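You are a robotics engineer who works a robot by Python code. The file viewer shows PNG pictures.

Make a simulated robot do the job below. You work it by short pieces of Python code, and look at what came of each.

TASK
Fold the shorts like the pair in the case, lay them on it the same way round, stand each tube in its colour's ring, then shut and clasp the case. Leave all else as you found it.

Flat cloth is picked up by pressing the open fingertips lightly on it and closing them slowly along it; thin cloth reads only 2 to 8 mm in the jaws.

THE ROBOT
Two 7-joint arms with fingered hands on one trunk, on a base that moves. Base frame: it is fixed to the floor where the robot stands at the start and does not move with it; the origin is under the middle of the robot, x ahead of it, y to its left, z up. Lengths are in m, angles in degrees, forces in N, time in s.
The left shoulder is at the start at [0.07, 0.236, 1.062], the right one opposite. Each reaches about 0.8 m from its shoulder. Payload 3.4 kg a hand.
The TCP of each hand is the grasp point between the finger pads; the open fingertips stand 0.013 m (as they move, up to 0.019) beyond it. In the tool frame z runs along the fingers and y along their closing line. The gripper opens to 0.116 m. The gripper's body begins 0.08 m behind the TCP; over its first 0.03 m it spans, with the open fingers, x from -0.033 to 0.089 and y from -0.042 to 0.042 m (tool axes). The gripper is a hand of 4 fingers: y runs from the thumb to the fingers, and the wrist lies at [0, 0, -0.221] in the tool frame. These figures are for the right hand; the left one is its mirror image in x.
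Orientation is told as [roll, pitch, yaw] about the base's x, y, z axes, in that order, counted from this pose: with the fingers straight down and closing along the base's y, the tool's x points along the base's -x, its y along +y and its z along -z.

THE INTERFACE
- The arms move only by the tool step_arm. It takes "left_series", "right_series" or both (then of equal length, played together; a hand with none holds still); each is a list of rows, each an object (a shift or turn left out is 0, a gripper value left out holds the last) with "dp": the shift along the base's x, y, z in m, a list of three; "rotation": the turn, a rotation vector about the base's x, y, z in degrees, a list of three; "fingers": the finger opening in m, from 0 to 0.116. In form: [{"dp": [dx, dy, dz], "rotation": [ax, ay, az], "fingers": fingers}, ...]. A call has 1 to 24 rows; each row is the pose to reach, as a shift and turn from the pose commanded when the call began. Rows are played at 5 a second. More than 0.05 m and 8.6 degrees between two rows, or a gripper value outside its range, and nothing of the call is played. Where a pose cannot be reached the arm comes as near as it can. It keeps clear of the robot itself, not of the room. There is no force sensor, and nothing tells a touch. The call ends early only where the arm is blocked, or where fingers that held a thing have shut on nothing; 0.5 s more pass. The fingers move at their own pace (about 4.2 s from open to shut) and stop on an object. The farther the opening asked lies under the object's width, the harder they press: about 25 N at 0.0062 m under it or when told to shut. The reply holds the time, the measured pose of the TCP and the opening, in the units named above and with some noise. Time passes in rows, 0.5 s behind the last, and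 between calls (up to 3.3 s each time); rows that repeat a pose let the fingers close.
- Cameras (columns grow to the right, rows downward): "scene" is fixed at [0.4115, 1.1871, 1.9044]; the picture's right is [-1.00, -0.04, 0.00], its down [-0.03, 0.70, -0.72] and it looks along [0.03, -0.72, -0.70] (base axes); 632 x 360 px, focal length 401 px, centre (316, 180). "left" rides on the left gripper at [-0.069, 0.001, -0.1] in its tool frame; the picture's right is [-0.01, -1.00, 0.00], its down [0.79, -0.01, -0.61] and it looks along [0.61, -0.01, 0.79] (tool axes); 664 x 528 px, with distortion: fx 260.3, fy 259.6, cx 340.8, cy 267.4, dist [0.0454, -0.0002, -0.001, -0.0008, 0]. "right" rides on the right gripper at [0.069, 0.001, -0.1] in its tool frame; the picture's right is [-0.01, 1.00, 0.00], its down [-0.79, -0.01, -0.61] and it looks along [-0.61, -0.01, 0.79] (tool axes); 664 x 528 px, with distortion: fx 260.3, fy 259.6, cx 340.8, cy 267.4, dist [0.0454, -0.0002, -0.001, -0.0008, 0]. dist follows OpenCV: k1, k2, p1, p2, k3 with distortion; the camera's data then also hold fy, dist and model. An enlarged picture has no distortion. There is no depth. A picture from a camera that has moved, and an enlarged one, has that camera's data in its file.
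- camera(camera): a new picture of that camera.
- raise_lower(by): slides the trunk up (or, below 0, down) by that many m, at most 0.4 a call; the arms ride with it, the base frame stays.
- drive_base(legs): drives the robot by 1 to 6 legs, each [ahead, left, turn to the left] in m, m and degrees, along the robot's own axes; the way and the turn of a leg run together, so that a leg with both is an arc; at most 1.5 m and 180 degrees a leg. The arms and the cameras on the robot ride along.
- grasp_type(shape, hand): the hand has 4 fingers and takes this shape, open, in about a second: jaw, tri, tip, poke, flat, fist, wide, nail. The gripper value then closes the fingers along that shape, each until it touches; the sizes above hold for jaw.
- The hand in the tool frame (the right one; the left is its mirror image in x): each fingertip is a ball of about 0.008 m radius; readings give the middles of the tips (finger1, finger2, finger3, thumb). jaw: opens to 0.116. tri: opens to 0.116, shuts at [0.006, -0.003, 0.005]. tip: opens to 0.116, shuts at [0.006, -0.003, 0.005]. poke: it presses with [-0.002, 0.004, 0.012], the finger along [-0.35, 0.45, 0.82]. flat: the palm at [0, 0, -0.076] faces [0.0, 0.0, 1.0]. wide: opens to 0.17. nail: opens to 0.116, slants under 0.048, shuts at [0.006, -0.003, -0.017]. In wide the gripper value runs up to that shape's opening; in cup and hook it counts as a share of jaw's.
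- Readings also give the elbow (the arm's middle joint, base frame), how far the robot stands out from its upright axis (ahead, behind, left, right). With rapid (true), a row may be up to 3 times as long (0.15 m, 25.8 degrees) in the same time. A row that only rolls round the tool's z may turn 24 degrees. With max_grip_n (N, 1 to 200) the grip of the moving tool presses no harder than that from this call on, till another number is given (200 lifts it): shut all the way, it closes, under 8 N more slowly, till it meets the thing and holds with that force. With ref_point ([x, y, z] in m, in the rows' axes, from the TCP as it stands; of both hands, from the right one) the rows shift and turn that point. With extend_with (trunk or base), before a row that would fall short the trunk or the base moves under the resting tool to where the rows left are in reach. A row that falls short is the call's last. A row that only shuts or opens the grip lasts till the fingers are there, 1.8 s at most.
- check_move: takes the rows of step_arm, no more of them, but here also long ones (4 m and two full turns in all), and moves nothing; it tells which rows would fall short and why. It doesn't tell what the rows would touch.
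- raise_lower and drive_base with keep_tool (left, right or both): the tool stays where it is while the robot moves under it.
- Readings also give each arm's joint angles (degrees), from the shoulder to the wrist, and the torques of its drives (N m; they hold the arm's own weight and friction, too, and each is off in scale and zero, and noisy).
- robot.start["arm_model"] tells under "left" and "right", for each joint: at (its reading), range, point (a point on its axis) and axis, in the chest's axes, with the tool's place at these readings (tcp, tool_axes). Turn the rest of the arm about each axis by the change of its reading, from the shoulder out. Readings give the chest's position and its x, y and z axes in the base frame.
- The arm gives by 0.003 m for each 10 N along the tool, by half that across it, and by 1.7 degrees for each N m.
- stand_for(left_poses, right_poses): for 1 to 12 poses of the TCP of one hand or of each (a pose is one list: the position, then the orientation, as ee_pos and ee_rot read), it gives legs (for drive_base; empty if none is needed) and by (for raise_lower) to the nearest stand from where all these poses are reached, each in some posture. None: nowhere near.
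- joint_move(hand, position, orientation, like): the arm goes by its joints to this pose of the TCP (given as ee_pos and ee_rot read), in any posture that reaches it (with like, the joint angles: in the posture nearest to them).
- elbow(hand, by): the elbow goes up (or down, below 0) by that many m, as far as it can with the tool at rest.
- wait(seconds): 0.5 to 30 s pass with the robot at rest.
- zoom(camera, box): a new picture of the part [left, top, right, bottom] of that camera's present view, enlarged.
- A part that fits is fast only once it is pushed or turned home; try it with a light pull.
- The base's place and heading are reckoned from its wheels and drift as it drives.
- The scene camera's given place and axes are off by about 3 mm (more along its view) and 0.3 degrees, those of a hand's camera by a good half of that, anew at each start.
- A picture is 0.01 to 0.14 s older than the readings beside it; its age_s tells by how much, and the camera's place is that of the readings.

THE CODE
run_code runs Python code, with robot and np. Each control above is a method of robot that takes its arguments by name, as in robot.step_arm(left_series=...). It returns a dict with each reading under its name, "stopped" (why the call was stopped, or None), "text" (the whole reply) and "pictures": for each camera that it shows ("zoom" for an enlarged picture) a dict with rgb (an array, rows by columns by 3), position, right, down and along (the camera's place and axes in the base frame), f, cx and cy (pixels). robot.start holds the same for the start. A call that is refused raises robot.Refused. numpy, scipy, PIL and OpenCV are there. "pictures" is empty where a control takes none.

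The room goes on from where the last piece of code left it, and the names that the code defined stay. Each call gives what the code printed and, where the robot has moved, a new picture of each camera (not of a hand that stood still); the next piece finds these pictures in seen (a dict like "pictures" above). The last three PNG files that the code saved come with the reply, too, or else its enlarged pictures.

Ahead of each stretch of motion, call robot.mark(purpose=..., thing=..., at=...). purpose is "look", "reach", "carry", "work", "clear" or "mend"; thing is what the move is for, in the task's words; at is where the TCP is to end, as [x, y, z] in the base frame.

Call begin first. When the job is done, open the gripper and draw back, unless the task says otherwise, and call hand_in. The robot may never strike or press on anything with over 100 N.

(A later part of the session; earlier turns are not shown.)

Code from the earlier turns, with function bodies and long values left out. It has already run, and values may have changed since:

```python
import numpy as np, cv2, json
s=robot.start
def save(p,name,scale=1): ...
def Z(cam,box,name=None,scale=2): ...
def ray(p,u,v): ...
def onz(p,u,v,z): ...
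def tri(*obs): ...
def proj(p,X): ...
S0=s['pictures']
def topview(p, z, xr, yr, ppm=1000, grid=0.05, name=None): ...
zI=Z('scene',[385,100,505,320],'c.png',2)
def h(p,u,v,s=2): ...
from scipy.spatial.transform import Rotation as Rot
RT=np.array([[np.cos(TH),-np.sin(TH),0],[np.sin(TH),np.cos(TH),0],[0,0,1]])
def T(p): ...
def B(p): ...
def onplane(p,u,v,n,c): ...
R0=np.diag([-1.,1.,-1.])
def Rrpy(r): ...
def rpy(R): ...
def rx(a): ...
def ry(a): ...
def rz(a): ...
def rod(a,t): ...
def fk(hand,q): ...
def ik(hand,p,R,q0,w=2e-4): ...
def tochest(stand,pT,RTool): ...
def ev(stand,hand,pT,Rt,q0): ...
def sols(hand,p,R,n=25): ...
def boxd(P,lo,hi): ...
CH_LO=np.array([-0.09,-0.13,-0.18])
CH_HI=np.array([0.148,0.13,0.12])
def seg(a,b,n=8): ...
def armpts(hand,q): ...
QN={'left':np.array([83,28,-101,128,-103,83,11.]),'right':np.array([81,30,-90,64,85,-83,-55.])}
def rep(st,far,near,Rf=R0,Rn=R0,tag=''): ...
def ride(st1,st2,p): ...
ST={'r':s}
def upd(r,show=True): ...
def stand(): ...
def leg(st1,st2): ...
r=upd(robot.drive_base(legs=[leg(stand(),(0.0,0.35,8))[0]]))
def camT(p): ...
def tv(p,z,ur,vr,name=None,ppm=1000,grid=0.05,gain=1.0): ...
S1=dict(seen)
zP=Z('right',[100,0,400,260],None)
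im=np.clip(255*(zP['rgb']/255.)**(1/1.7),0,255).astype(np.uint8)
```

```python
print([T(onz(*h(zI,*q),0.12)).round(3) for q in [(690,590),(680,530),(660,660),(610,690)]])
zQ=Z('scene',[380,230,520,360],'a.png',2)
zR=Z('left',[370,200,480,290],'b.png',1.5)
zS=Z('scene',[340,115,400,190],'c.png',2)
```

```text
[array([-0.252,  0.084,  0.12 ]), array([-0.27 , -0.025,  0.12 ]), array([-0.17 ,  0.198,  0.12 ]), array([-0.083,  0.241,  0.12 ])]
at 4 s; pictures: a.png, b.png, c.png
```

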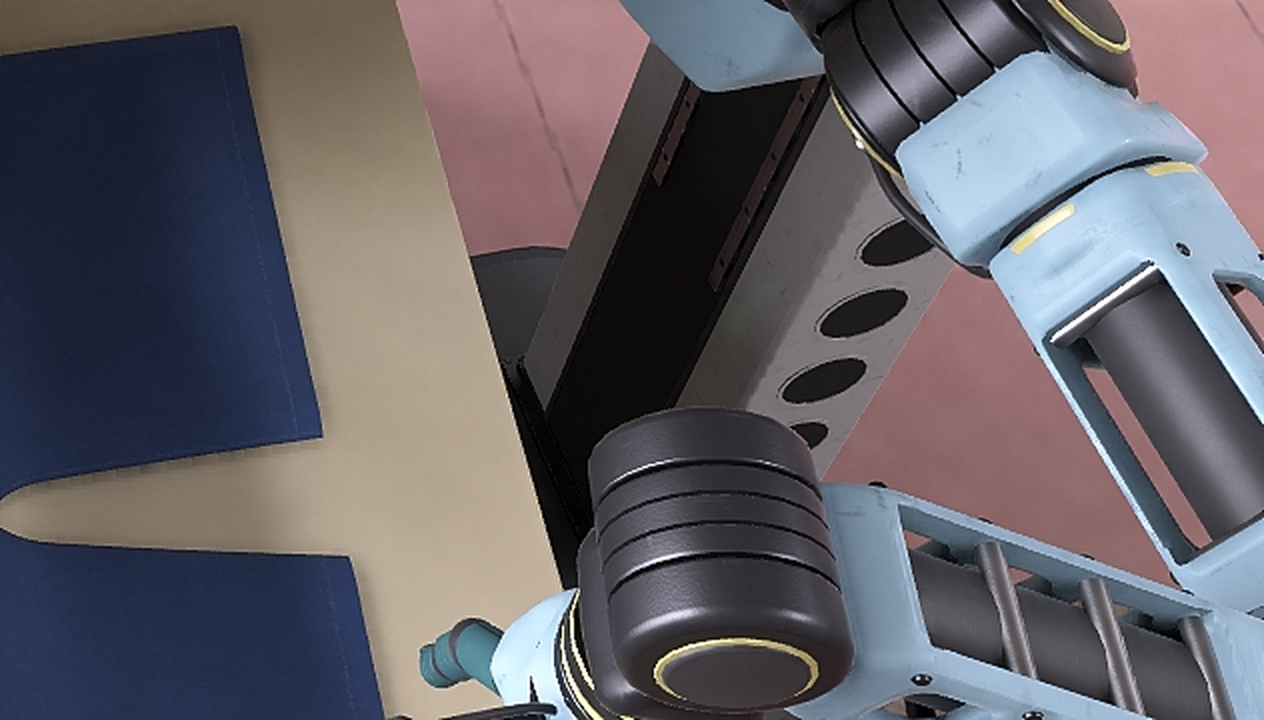

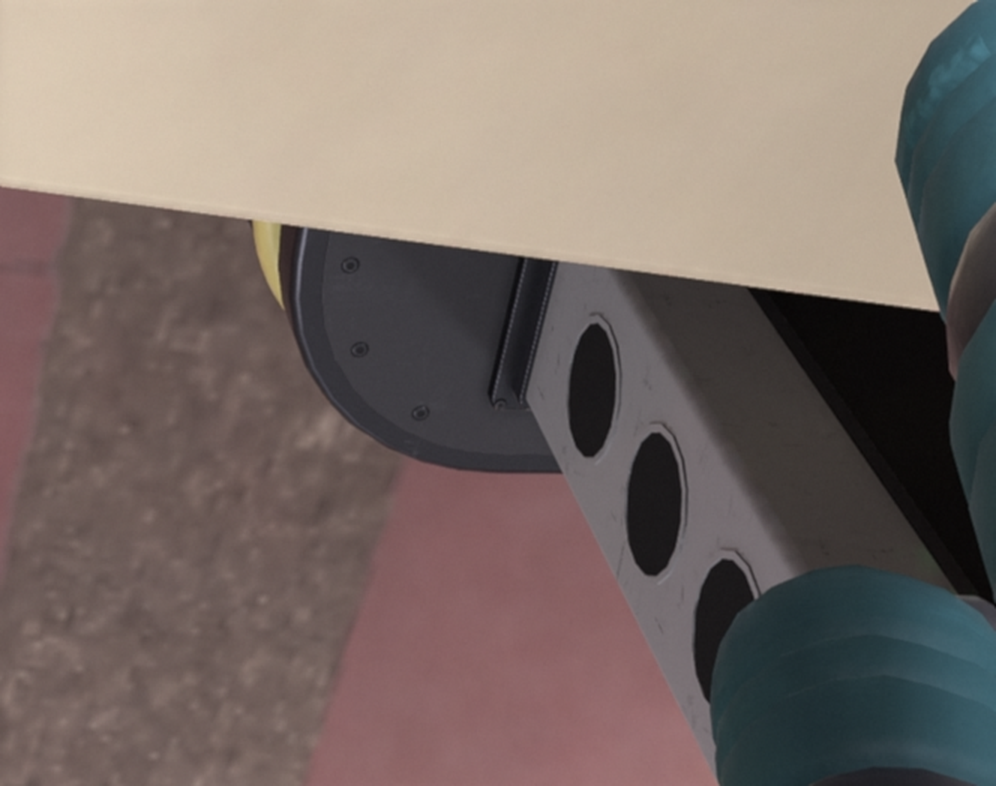

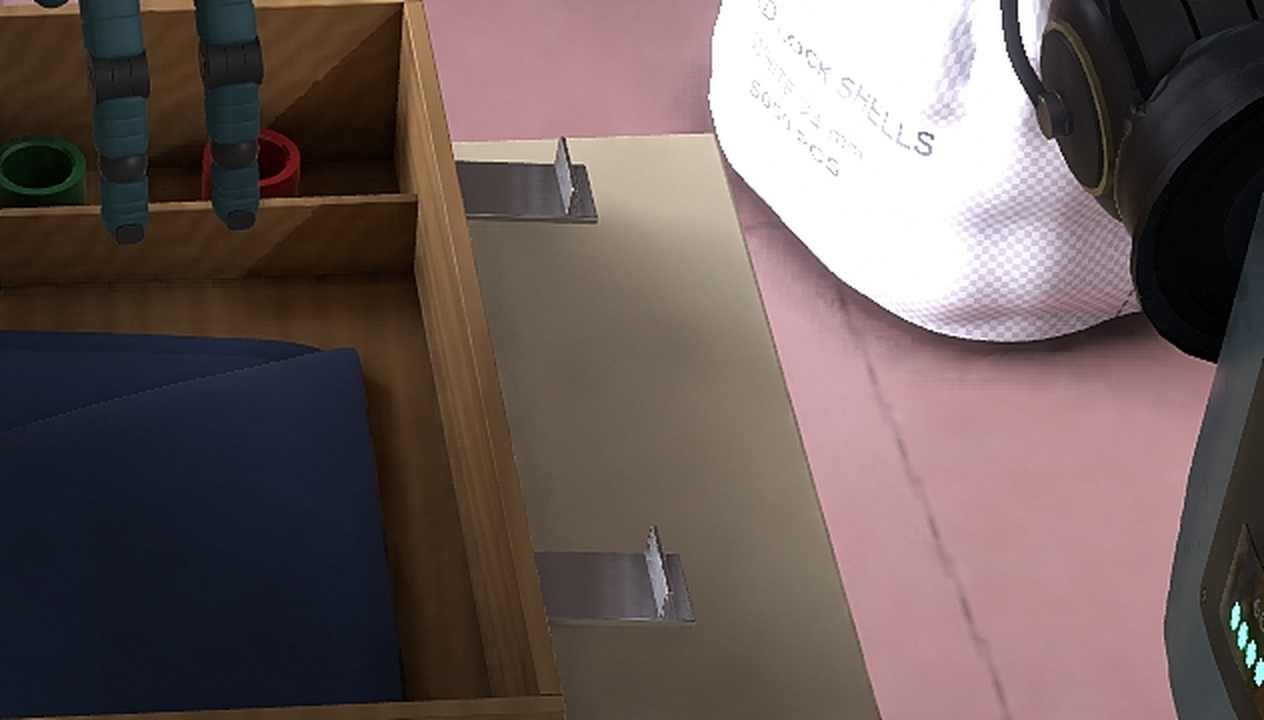

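```python
st=stand()
def inrobot(X): return (rz(st[2]).T@(T(X)-[st[0],st[1],0])).round(3)
for z in (0.18,0.22,0.26):
    print(z,[inrobot(onz(*h(zR,*q,1.5),z))[:2].tolist() for q in [(282,226),(290,330),(350,430),(440,468),(555,472),(526,400)]],[inrobot(onz(*h(zQ,*q),z))[:2].tolist() for q in [(473,256),(540,247),(522,368)]])
print([inrobot(onz(*h(zR,250,222,1.5),z)) for z in (0.08,0.12)])
zc=1.15
for st1,st2 in [((0.045,0.66,23,zc),(0.06,0.19,42,zc)),((0.06,0.67,22,zc),(0.07,0.19,42,zc))]:
    F0=(0.685,0.775,0.776);N0=(0.285,0.88,0.776)
    Fa=(0.68,0.715,0.90);Na=(0.295,0.795,0.94)
    rep(st1,F0,N0,tag='pick');rep(st1,Fa,Na,ry(-10)@R0,tag='lift')
    print('after ride',ride(st1,st2,Fa),ride(st1,st2,Na))
    rep(st2,(0.685,0.42,0.785),(0.285,0.32,0.785),rx(15)@ry(-15)@R0,R0,tag='down')
```

```text
0.18 [[-0.119, 0.209], [-0.176, 0.197], [-0.235, 0.157], [-0.259, 0.107], [-0.261, 0.047], [-0.217, 0.071]] [[-0.096, -0.253], [-0.158, -0.249], [-0.094, -0.141]]
0.22 [[-0.097, 0.22], [-0.152, 0.208], [-0.209, 0.17], [-0.231, 0.121], [-0.233, 0.064], [-0.191, 0.087]] [[-0.079, -0.231], [-0.14, -0.227], [-0.077, -0.121]]
0.26 [[-0.075, 0.23], [-0.128, 0.219], [-0.183, 0.183], [-0.204, 0.136], [-0.206, 0.081], [-0.165, 0.103]] [[-0.062, -0.209], [-0.121, -0.205], [-0.06, -0.102]]
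[array([-0.17,  0.2 ,  0.08]), array([-0.149,  0.21 ,  0.12 ])]
pick r e0.009 q[75, -3, -92, 11, 88, -73, -52] ch0.193 | l e0.000 q[79, 41, -111, 127, -115, 73, -22] ch0.157 aa 0.31
lift r e0.000 q[86, 31, -89, 70, 78, -83, -27] ch0.279 | l e0.000 q[91, 26, -89, 129, -88, 91, -9] ch0.135 aa 0.33
after ride [0.6425 0.4487 0.9   ] [0.2524 0.399  0.94  ]
down r e0.000 q[69, 40, -87, 74, 65, -58, -6] ch0.294 | l e0.000 q[78, 4, -109, 112, -109, 77, -21] ch0.106 aa 0.31
pick r e0.000 q[74, -3, -90, 12, 86, -75, -52] ch0.192 | l e0.000 q[79, 42, -113, 130, -117, 73, -18] ch0.139 aa 0.31
lift r e0.000 q[86, 33, -89, 75, 78, -83, -25] ch0.283 | l e0.000 q[91, 25, -88, 133, -88, 91, -5] ch0.117 aa 0.34
after ride [0.6372 0.4443 0.9   ] [0.2481 0.3878 0.94  ]
down r e0.000 q[69, 41, -87, 76, 63, -59, -4] ch0.295 | l e0.000 q[78, 5, -109, 114, -109, 77, -19] ch0.099 aa 0.32
at 4 s; pictures: none, as the robot has not moved
```

```python
st1=(0.055,0.69,24,1.15)
rep(st1,(0.69,0.77,0.776),(0.285,0.88,0.776),tag='pick');rep(st1,Fa,Na,ry(-10)@R0,tag='lift')
robot.mark(purpose='reach',thing='shorts',at=B([0.285,0.88,0.86]).tolist())
r=upd(robot.drive_base(legs=[leg(stand(),st1)[0]]))
```

```text
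pick r e0.000 q[74, 13, -90, 35, 84, -75, -43] ch0.231 | l e0.000 q[79, 34, -113, 127, -115, 73, -16] ch0.139 aa 0.35
lift r e0.000 q[85, 40, -89, 80, 78, -83, -25] ch0.298 | l e0.000 q[91, 18, -88, 128, -88, 91, -4] ch0.114 aa 0.34
t=6.5 stopped=None base(T) 0.0560 0.6898 24.10 chest z 1.151
  left T [0.174  1.2498 1.0494] rpyT [-0.1  0.1 24. ] w 0.1159 q [-56, 82, 82, 113, -84, 115, -74]
  right T [0.5699 0.5535 1.1217] rpyT [-0.1  0.1 24. ] w 0.1159 q [-11, 126, 26, 103, 127, -92, -64]
at 6 s; pictures: scene, right, left
```

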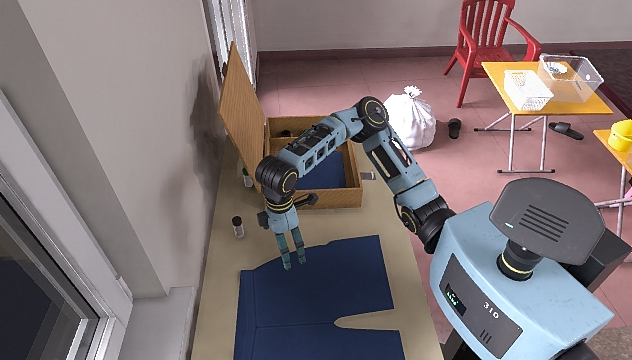

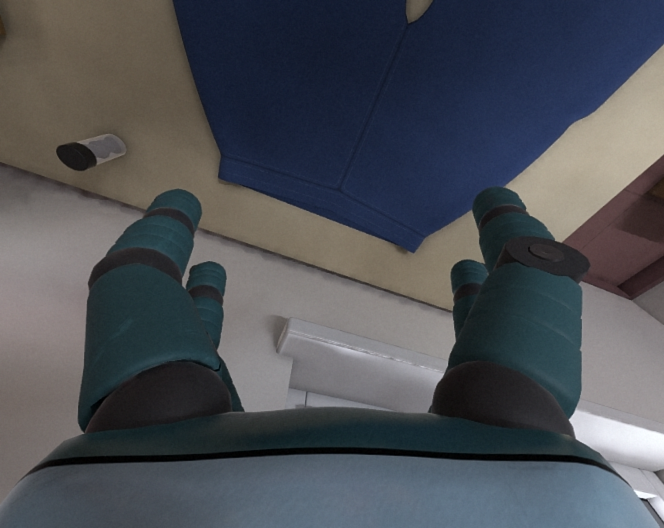

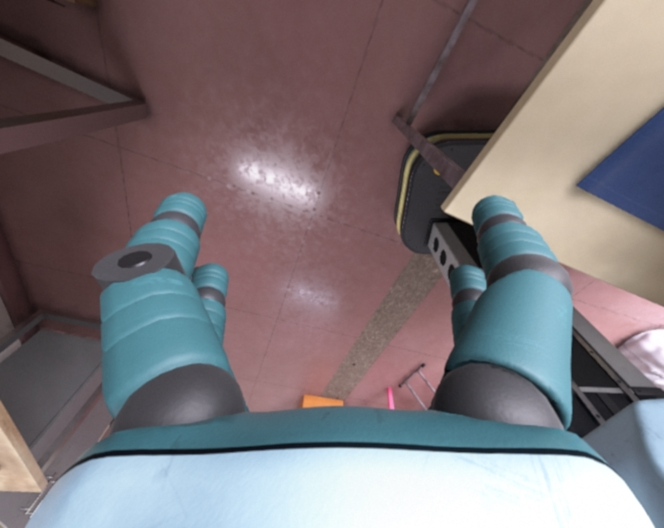

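```python
S2=dict(seen)
tv(S2['right'],0.762,(0.35,0.9),(0.1,1.1),'a.png',1400,gain=1.6)
tv(S0['scene'],0.762,(0.2,0.9),(0.1,1.1),'b.png',1400,gain=1.6)
st=stand()
print('leg foot',T(onz(S2['left'],397,121,0)),'base front',[inrobot(onz(S2['left'],*q,0.1)) for q in [(480,134),(430,136),(408,150),(398,200)]])
print('hem corner',T(onz(S2['left'],578,184,0.762)),'table corner',T(onz(S2['left'],442,208,0.76)))
zT=Z('right',[380,170,480,270],None)
im=np.clip(255*(zT['rgb']/255.)**(1/1.7),0,255).astype(np.uint8);save(im,'c.png',1.5)
```

```text
leg foot [0.1718 1.0067 0.    ] base front [array([ 0.208, -0.042,  0.1  ]), array([0.203, 0.135, 0.1  ]), array([0.156, 0.206, 0.1  ]), array([-0.039,  0.214,  0.1  ])]
hem corner [0.2512 0.9009 0.762 ] table corner [0.1413 1.0554 0.76  ]
at 6 s; pictures: a.png, b.png, c.png
```

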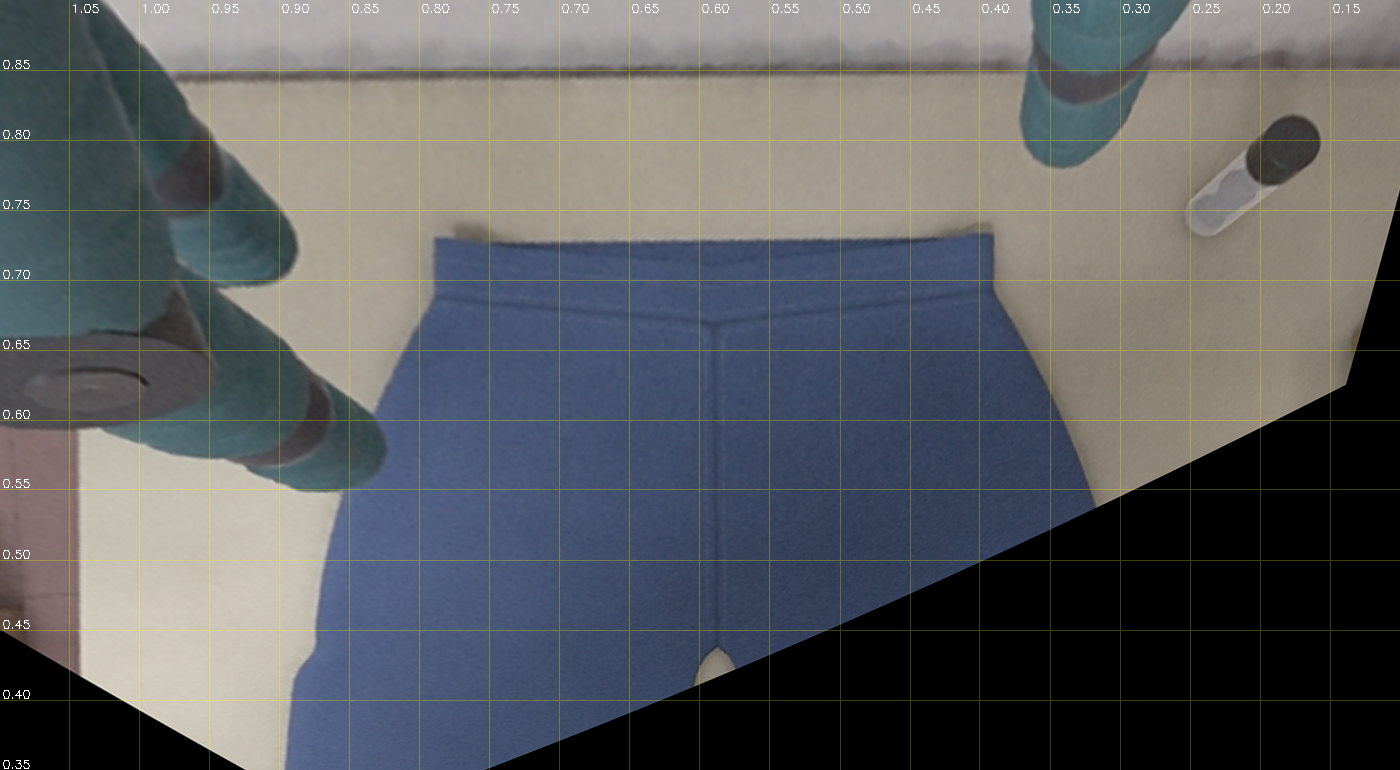

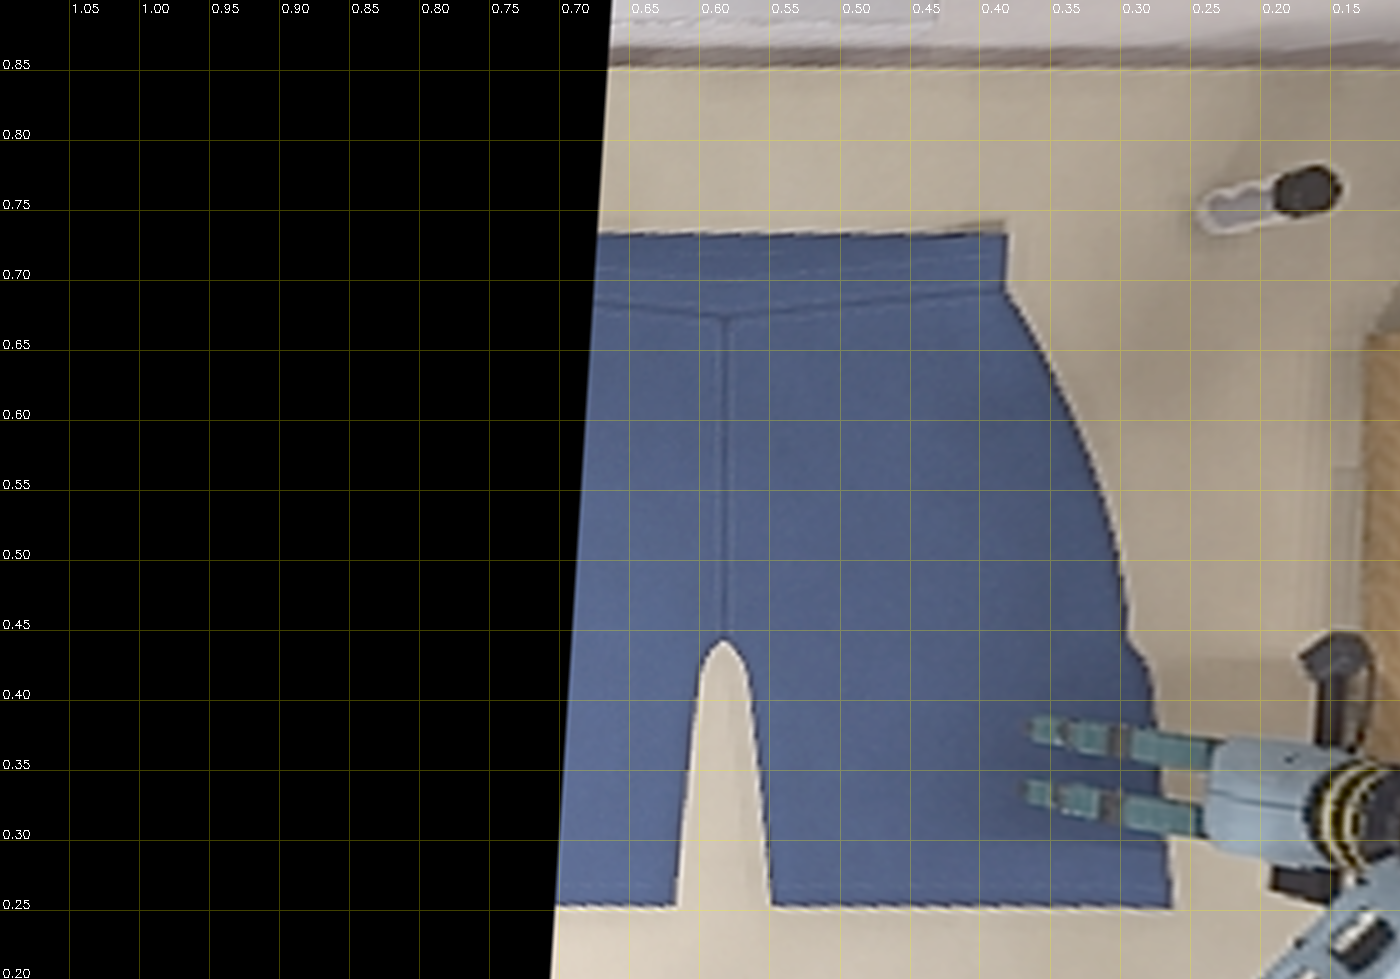

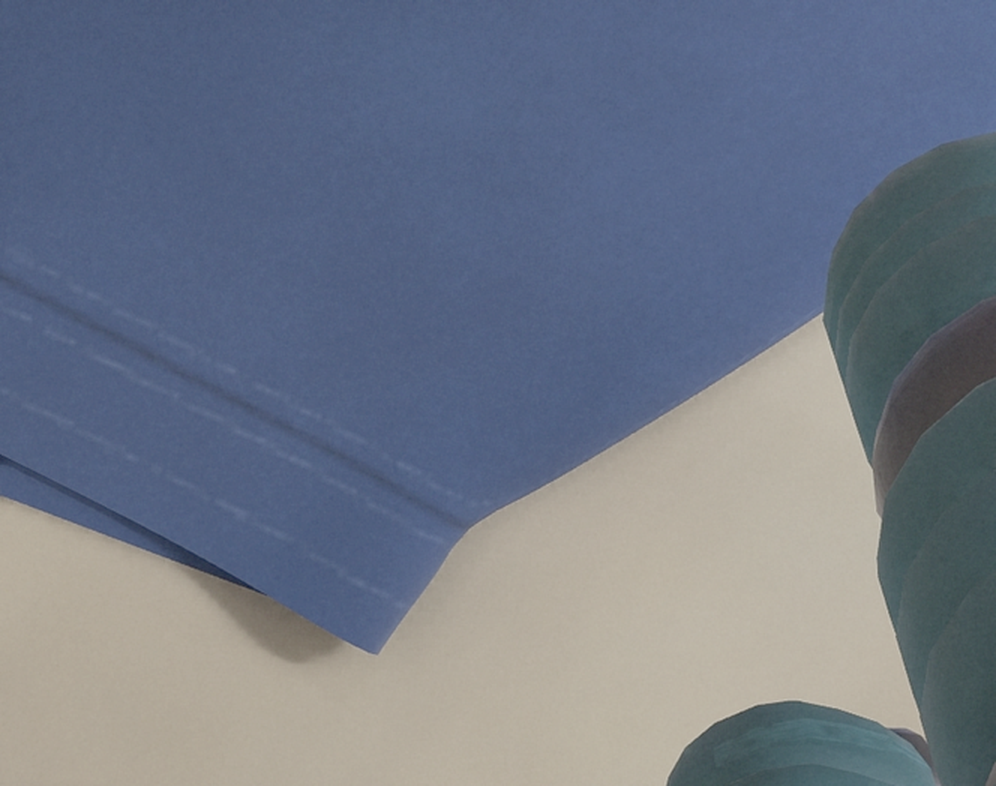

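```python
def cur(hand):
    r=ST['r'];return T(r[hand+'_ee_pos']),RT.T@Rrpy(r[hand+'_ee_rot'])
def stz(): return (*stand(),ST['r']['chest position'][2])
def toT(st,pc): return rz(st[2])@pc+[st[0],st[1],st[3]]
def row(p0,R0_,p,R,w=None):
    d={'dp':(RT@(np.array(p)-p0)).tolist(),'rotation':(RT@Rot.from_matrix(R@R0_.T).as_rotvec(degrees=True)).tolist()}
    if w is not None: d['fingers']=float(w)
    return d
HOV={'right':np.array([0.68,0.745,0.88]),'left':np.array([0.285,0.87,0.88])}
for hand in('right','left'):
    p0,Rc=cur(hand)
    print(robot.check_move(**{hand+'_series':[row(p0,Rc,HOV[hand],R0),row(p0,Rc,HOV[hand]-[0,0,0.105],R0)]})['text'])
    q1,e,_,_=ev(stz(),hand,HOV[hand],R0,QN[hand]);q0=np.array(ST['r'][hand+'_joint angles'])
    print(q1.round(0))
    for t in np.linspace(0,1,7):
        p,R,pts=fk(hand,q0+t*(q1-q0));print('   ',toT(stz(),p).round(2),'wrist',toT(stz(),pts[5]).round(2),'elbow',toT(stz(),pts[3]).round(2))
```

```text
right hand would fall short: row 1, 2 (row 1: joint 1, 2 at its end (1 is at the shoulder); short by 0.059 m and 4.0 degrees; another posture of the arm reaches the last pose; with extend_with the robot looks for a place from which the rows are in reach)
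right fingertips at the last pose, as now bent (base frame): [[0.575, 0.872, 0.77], [0.613, 0.876, 0.77], [0.626, 0.744, 0.77], [0.588, 0.741, 0.77]]
[ 84.  29. -88.  61.  86. -86. -34.]
    [0.57 0.55 1.12] wrist [0.57 0.55 1.34] elbow [0.36 0.33 1.31]
    [0.61 0.46 1.09] wrist [0.6  0.41 1.31] elbow [0.34 0.28 1.25]
    [0.63 0.43 1.01] wrist [0.64 0.35 1.22] elbow [0.35 0.26 1.17]
    [0.65 0.48 0.93] wrist [0.67 0.38 1.12] elbow [0.38 0.29 1.11]
    [0.65 0.58 0.87] wrist [0.7  0.48 1.07] elbow [0.43 0.35 1.07]
    [0.66 0.67 0.85] wrist [0.71 0.62 1.06] elbow [0.47 0.43 1.08]
    [0.68 0.74 0.88] wrist [0.68 0.75 1.1 ] elbow [0.49 0.51 1.12]
left hand would fall short: row 1, 2 (row 1: joint 4 at its end (1 is at the shoulder); short by 0.18 m and 10.0 degrees; another posture of the arm reaches the last pose; with extend_with the robot looks for a place from which the rows are in reach)
left fingertips at the last pose, as now bent (base frame): [[0.207, 0.96, 0.771], [0.17, 0.956, 0.771], [0.183, 0.825, 0.771], [0.221, 0.829, 0.771]]
[ 88.  36. -99. 135. -99.  84. -14.]
    [0.17 1.24 1.05] wrist [0.17 1.24 1.27] elbow [-0.1   1.18  1.14]
    [0.19 1.22 0.99] wrist [0.17 1.24 1.21] elbow [-0.1   1.17  1.1 ]
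    [0.24 1.15 0.94] wrist [0.21 1.21 1.16] elbow [-0.07  1.17  1.05]
    [0.3  1.05 0.93] wrist [0.27 1.14 1.13] elbow [-0.01  1.17  1.02]
    [0.33 0.95 0.93] wrist [0.31 1.03 1.13] elbow [0.06 1.17 1.02]
    [0.32 0.87 0.92] wrist [0.31 0.93 1.13] elbow [0.14 1.17 1.06]
    [0.28 0.87 0.88] wrist [0.29 0.87 1.1 ] elbow [0.18 1.16 1.14]
at 6 s; pictures: scene
```

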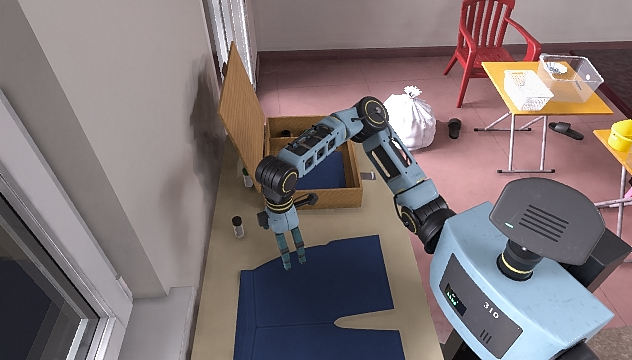

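```python
def jm(hand,p,R,like=None):
    kw=dict(hand=hand,position=B(p).tolist(),orientation=rpy(RT@R).tolist())
    if like is not None: kw['like']=[float(x) for x in like]
    r=upd(robot.joint_move(**kw));CMD[hand]=(np.array(p,float),R.copy());return r
CMD={}
robot.mark(purpose='reach',thing='shorts',at=B(HOV['right']).tolist())
jm('right',HOV['right'],R0,[84,29,-88,61,86,-86,-34])
robot.mark(purpose='reach',thing='shorts',at=B(HOV['left']).tolist())
r=jm('left',HOV['left'],R0,[88,36,-99,135,-99,84,-14])
```

```text
t=10.2 stopped=None base(T) 0.0560 0.6899 24.10 chest z 1.151
  left T [0.1739 1.2495 1.0497] rpyT [-0.1  0.1 24. ] w 0.1159 q [-56, 81, 82, 114, -84, 115, -74]
  right T [0.6798 0.7452 0.8802] rpyT [ 0.1  0.1 -0.1] w 0.1159 q [81, 30, -84, 64, 83, -88, -33]
t=14.9 stopped=None base(T) 0.0560 0.6899 24.10 chest z 1.151
  left T [0.2858 0.8698 0.8798] rpyT [-0.2  0.1  0.1] w 0.1159 q [86, 36, -98, 136, -99, 85, -13]
  right T [0.6805 0.7438 0.8798] rpyT [ 0.2  0.1 -0. ] w 0.1159 q [81, 30, -84, 64, 83, -88, -33]
at 15 s; pictures: scene, right, left
```

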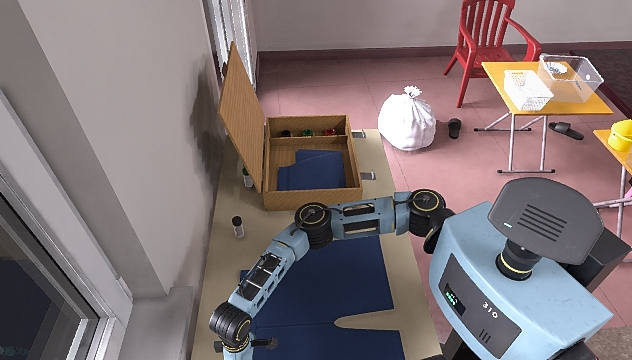

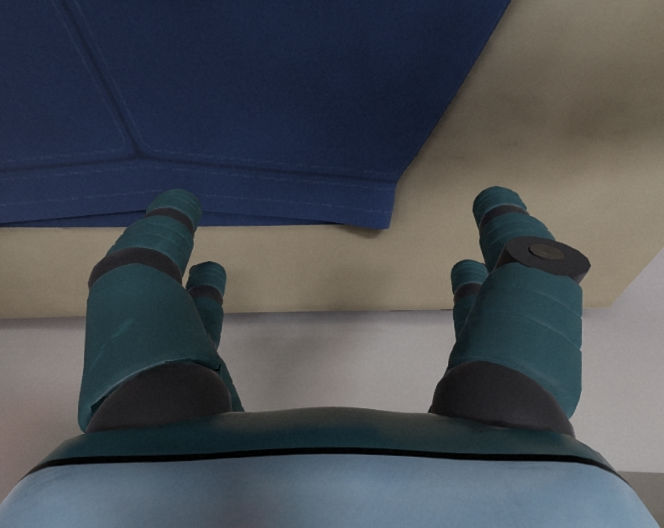

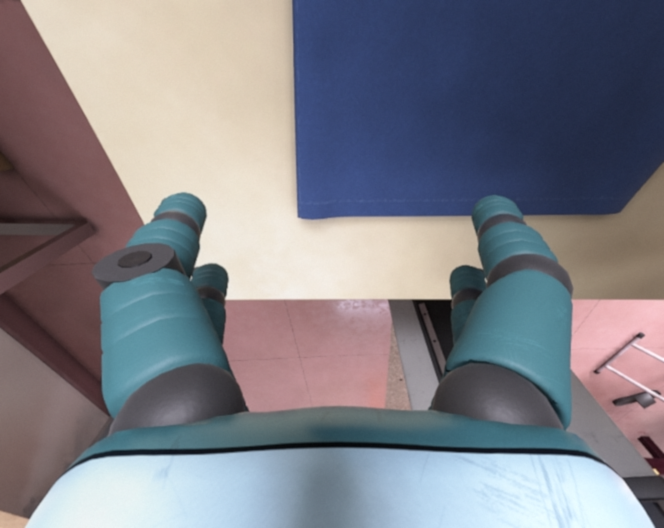

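```python
S3=dict(seen)
def triT(*obs):
    X,e=tri(*obs);return T(X).round(4),e
def ZG(cam,box,name,scale=2,gain=1.6):
    z=Z(cam,box);im=np.clip(255*(z['rgb']/255.)**(1/gain),0,255).astype(np.uint8);save(im,name,scale);return z
zU=ZG('right',[310,130,440,250],'a.png',1.5)
zV=ZG('left',[250,140,370,240],'b.png',1.5,1.0)
print('hem corner',triT((S3['left'],299,218),(S2['left'],578,184)))
print('table corner',triT((S3['left'],184,298),(S2['left'],442,208)))
print('waist corner',triT((S3['right'],389,228),h(zT,377,654,1.5)),'band corner',triT((S3['right'],398,180),h(zT,469,526,1.5)))
print('centre',triT((S3['right'],139,155),(S2['right'],340,189)))
a=tv(S3['right'],0.762,(0.58,0.78),(0.55,0.9),None,2500,0.02,1.6);b=tv(S3['left'],0.762,(0.2,0.4),(0.6,0.95),None,2500,0.02)
save(np.vstack([a,b]),'c.png')
```

```text
hem corner (array([0.2497, 0.9059, 0.7683]), [0.0015, 0.0015])
table corner (array([0.138 , 1.0507, 0.7543]), [0.0021, 0.0021])
waist corner (array([0.7278, 0.7878, 0.7688]), [0.0, 0.0]) band corner (array([0.6877, 0.7921, 0.7608]), [0.0006, 0.0006])
centre (array([0.6655, 0.592 , 0.7654]), [0.001, 0.001])
at 15 s; pictures: a.png, b.png, c.png
```

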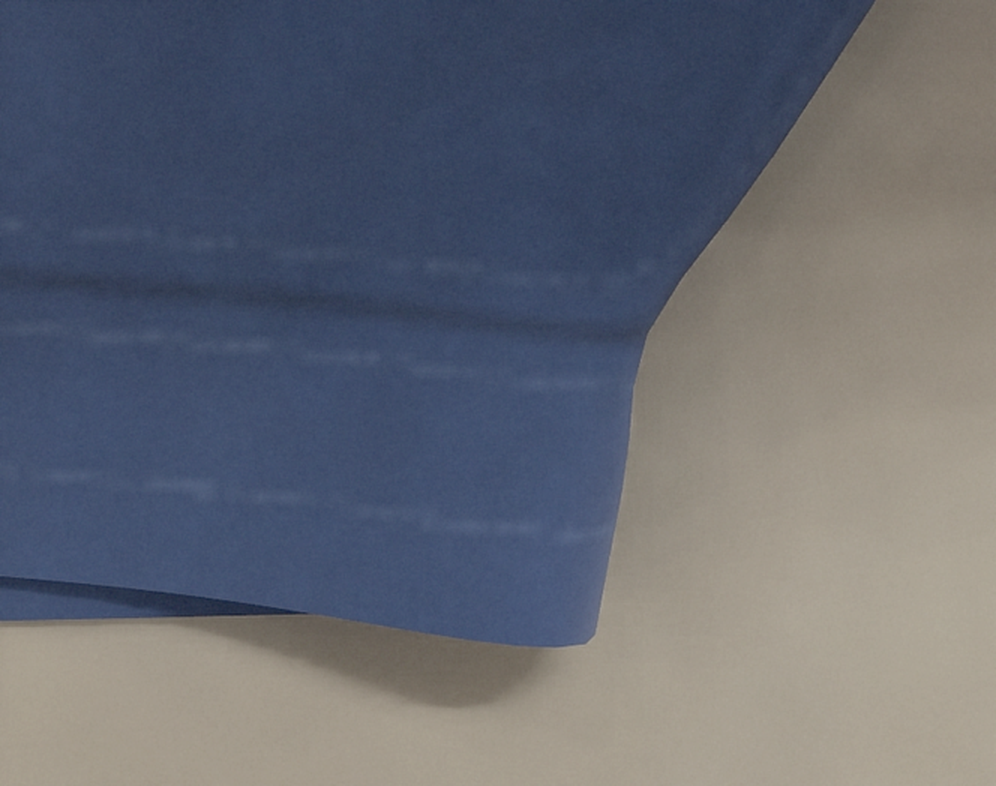

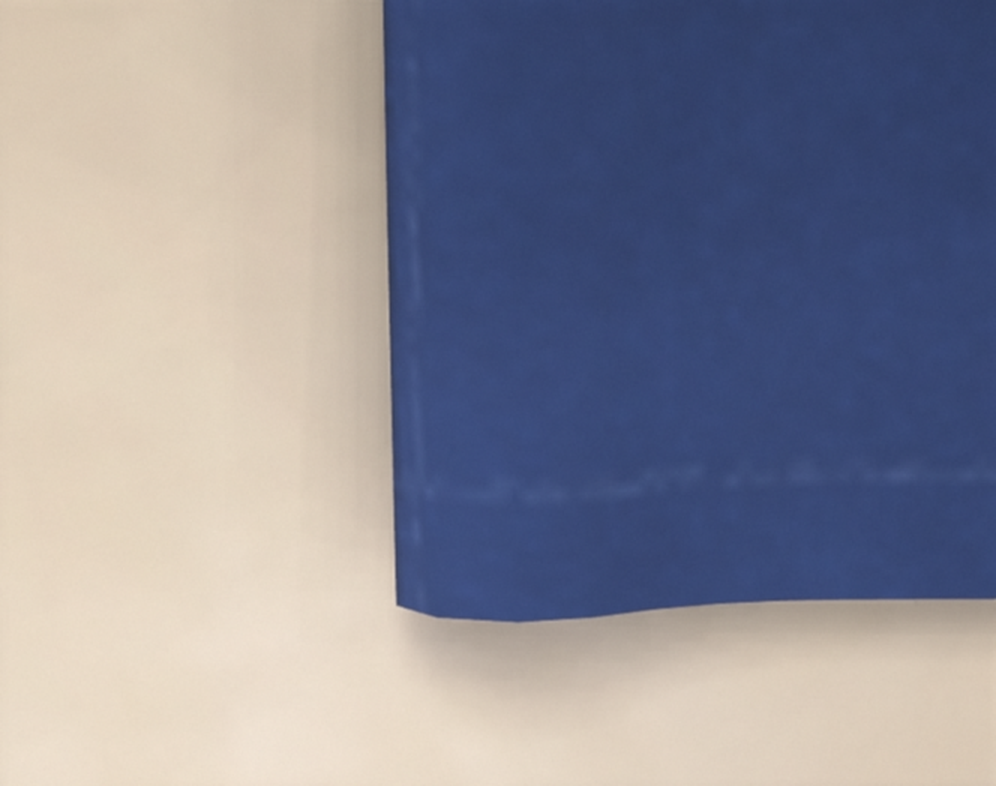

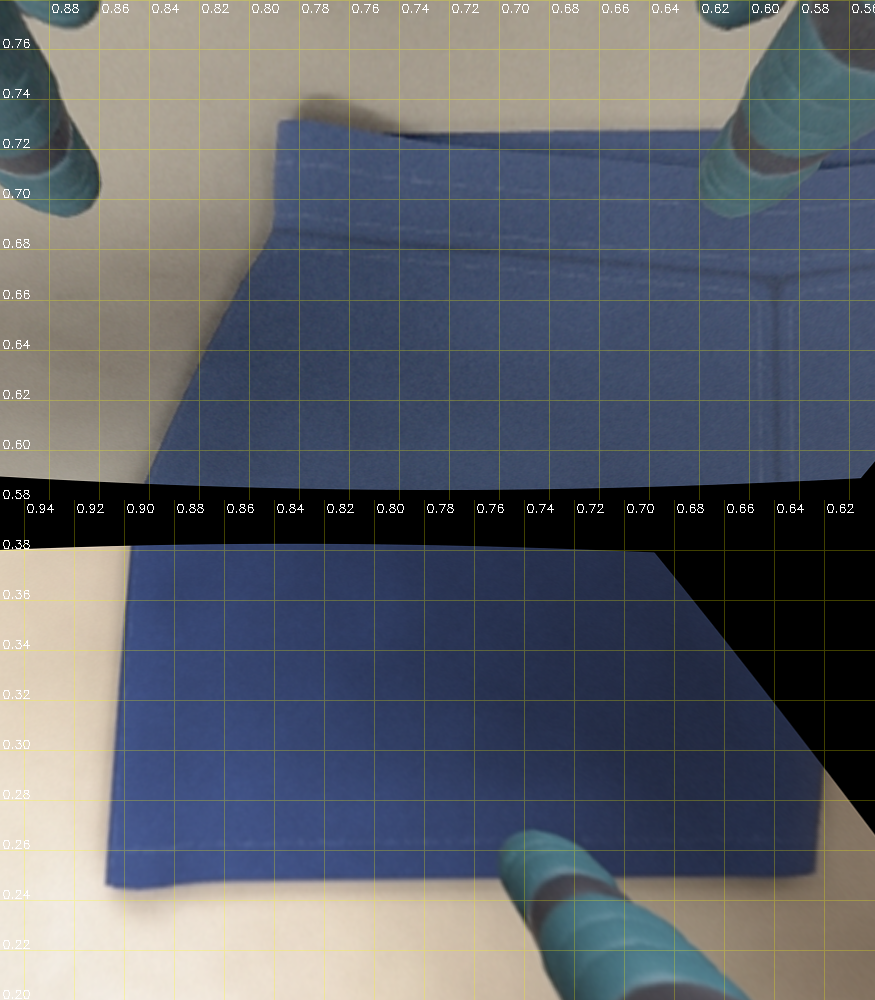

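```python
from scipy.spatial.transform import Slerp
WID={'left':0.116,'right':0.116}
def interp(hand,wps):
    """wps: list of (n_rows, p, R, w); linear pieces from the commanded pose"""
    p,R=CMD[hand];w=WID[hand];out=[]
    for n,p1,R1,w1 in wps:
        p1=p if p1 is None else np.array(p1,float);R1=R if R1 is None else R1;w1=w if w1 is None else w1
        rv=Rot.from_matrix(R1@R.T).as_rotvec()
        for i in range(1,n+1):
            t=i/n;out.append((p+t*(p1-p),Rot.from_rotvec(rv*t).as_matrix()@R,w+t*(w1-w)))
        p,R,w=p1,R1,w1
    return out
def series(hand,poses):
    p0,Rc=CMD[hand];return [row(p0,Rc,p,R,min(max(w,0),0.116)) for p,R,w in poses]
def chk(left=None,right=None):
    kw={}
    if left: kw['left_series']=series('left',left)
    if right: kw['right_series']=series('right',right)
    t=robot.check_move(**kw)['text'];print('\n'.join(l for l in t.split('\n') if 'fingertips' not in l));return t
def play(left=None,right=None,show=True,**opt):
    n=len(left or right)
    for i in range(0,n,24):
        kw=dict(opt)
        if left: kw['left_series']=series('left',left[i:i+24])
        if right: kw['right_series']=series('right',right[i:i+24])
        r=upd(robot.step_arm(**kw),show and i+24>=n)
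        for hand,ps in(('left',left),('right',right)):
            if ps:
                e=ps[i:i+24][-1];CMD[hand]=(e[0].copy(),e[1].copy());WID[hand]=e[2]
        if r['stopped']:
            print('STOPPED',r['stopped'],r['text'][:600]);upd(r)
            for hand,ps in(('left',left),('right',right)):
                if ps: CMD[hand]=cur(hand)
            break
    return r
def info(r=None,hands=('left','right')):
    r=r or ST['r']
    for k in hands: print(k,'err',(cur(k)[0]-CMD[k][0]).round(4),'tips',r[k+'_fingertips'],'tq',r[k+'_joint torques'])
L=interp('left',[(11,(0.285,0.883,0.805),R0,0.055),(4,(0.285,0.883,0.784),R0,0.04)])
Rr=interp('right',[(11,(0.695,0.774,0.805),R0,0.055),(4,(0.695,0.774,0.784),R0,0.04)])
t=chk(L,Rr)
if 'short' not in t:
    robot.mark(purpose='reach',thing='shorts',at=B((0.285,0.883,0.784)).tolist())
    play(L,Rr);info()
```

```text
every row is in reach
t=19.0 stopped=None base(T) 0.0560 0.6898 24.10 chest z 1.151
  left T [0.2844 0.8834 0.7839] rpyT [-0.2  0.1  0.1] w 0.0394 q [76, 36, -109, 129, -116, 77, -16]
  right T [0.696  0.7734 0.7836] rpyT [ 0.2  0.1 -0. ] w 0.0398 q [73, 15, -84, 37, 79, -78, -43]
left err [-0.0006  0.0004 -0.0001] tips [[-0.0193, 0.0273, 0.0038], [0.0194, 0.0268, 0.0039], [0.019, -0.0279, 0.0047], [-0.0185, -0.0282, 0.0043]] tq [10.63, 0.39, 5.13, 1.45, -0.01, 0.01, 0.07]
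right err [ 0.001  -0.0006 -0.0004] tips [[0.0188, 0.0283, 0.0048], [-0.0184, 0.0279, 0.0046], [-0.0187, -0.027, 0.0053], [0.0197, -0.0289, 0.0045]] tq [15.1, -0.56, 3.98, 0.57, -0.05, -0.02, 0.04]
at 19 s; pictures: scene, right, left
```

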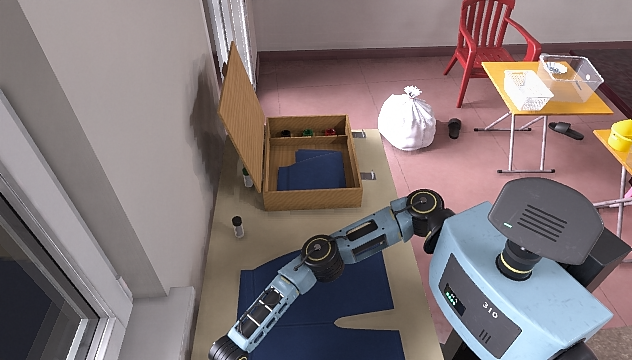

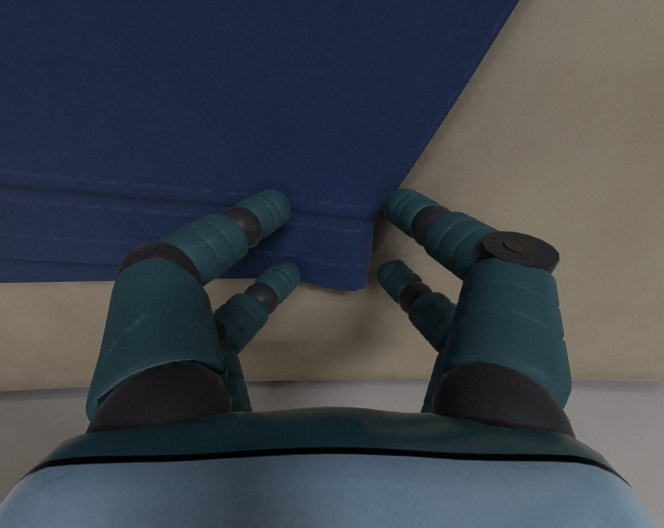

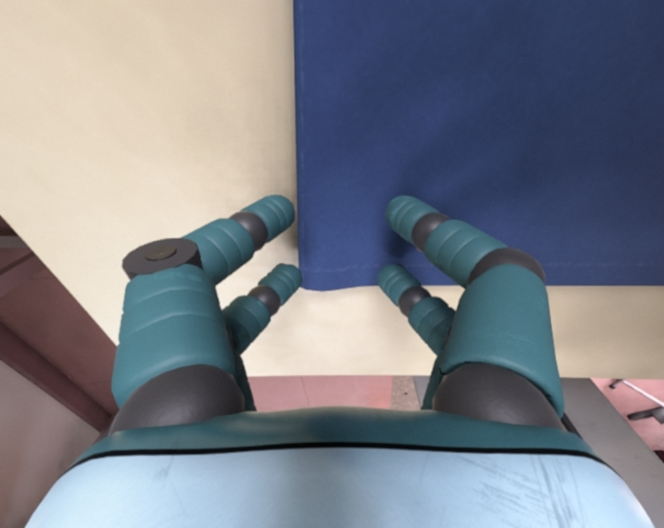

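```python
L=interp('left',[(3,(0.285,0.884,0.773),R0,None)])
Rr=interp('right',[(3,(0.695,0.775,0.773),R0,None)])
play(L,Rr);info()
```

```text
t=20.4 stopped=None base(T) 0.0560 0.6898 24.10 chest z 1.151
  left T [0.285  0.8839 0.7749] rpyT [-0.5 -0.1  0.1] w 0.0394 q [76, 36, -110, 128, -117, 76, -17]
  right T [0.6951 0.7748 0.7752] rpyT [-0.1 -0.1 -0. ] w 0.0402 q [72, 13, -84, 35, 79, -77, -44]
left err [-0.     -0.0001  0.0019] tips [[-0.0193, 0.0273, 0.0038], [0.0194, 0.0268, 0.0039], [0.0185, -0.0281, 0.0042], [-0.0185, -0.0282, 0.0043]] tq [9.52, 0.82, 3.44, 1.1, 0.08, 0.16, 0.02]
right err [ 0.0001 -0.0002  0.0022] tips [[0.0188, 0.0283, 0.0048], [-0.0184, 0.0279, 0.0046], [-0.019, -0.0277, 0.0043], [0.0197, -0.0289, 0.0045]] tq [12.47, -0.03, 2.87, 0.55, 0.28, -0.05, 0.03]
at 20 s; pictures: scene, right, left
```

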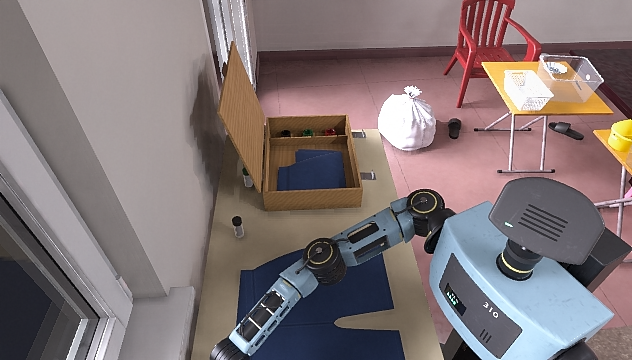

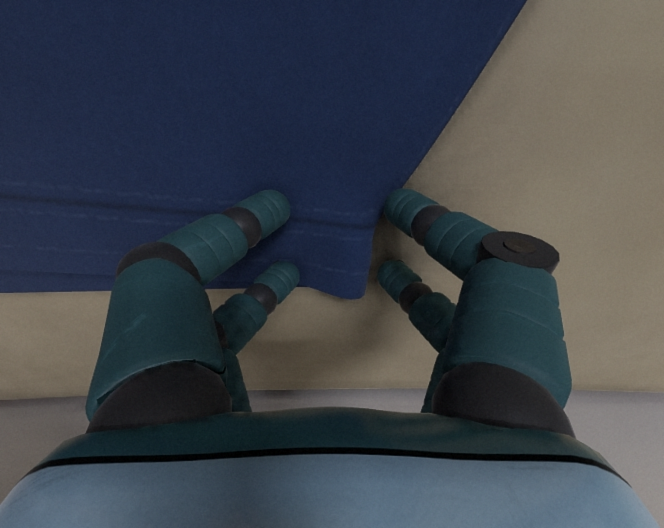

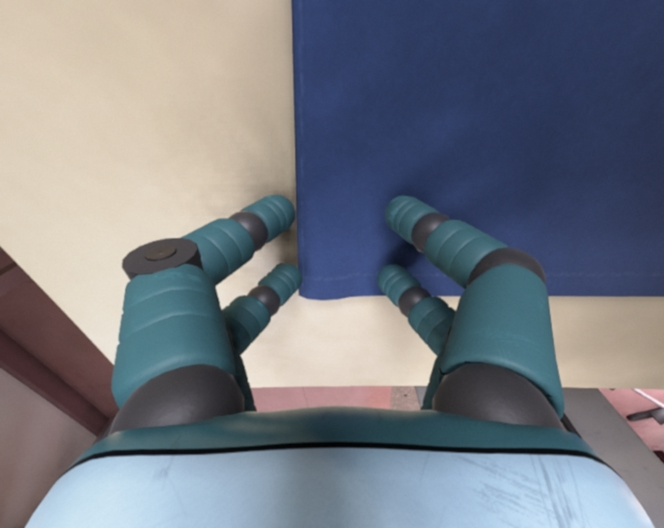

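```python
robot.mark(purpose='work',thing='shorts',at=B((0.285,0.867,0.773)).tolist())
L=interp('left',[(10,(0.285,0.867,0.773),R0,0.0),(2,None,None,0)])
Rr=interp('right',[(10,(0.695,0.758,0.773),R0,0.0),(2,None,None,0)])
play(L,Rr);info()
a=ZG('right',[260,150,420,320],'a.png',1.2);b=ZG('left',[260,150,420,320],'b.png',1.2,1.2)
```

```text
t=23.5 stopped=None base(T) 0.0560 0.6898 24.10 chest z 1.151
  left T [0.2851 0.8671 0.7731] rpyT [-0.2  0.1  0.1] w 0.0097 q [74, 32, -109, 127, -118, 77, -14]
  right T [0.6948 0.758  0.7736] rpyT [0. 0. 0.] w 0.013 q [72, 18, -84, 42, 78, -77, -42]
left err [0.0001 0.0001 0.0001] tips [[-0.019, 0.0031, -0.0004], [0.0191, 0.0047, 0.0013], [0.0192, -0.0051, 0.0007], [-0.0184, -0.0069, 0.0014]] tq [10.39, -0.02, 4.94, 1.62, 0.01, -0.07, 0.05]
right err [-0.0002 -0.      0.0006] tips [[0.0186, 0.0073, 0.0002], [-0.0189, 0.0092, 0.0011], [-0.0185, -0.008, 0.0027], [0.0183, -0.0093, 0.0025]] tq [14.03, 0.49, 3.69, 0.07, -0.2, -0.05, 0.0]
at 23 s; pictures: scene, right, left, a.png, b.png
```

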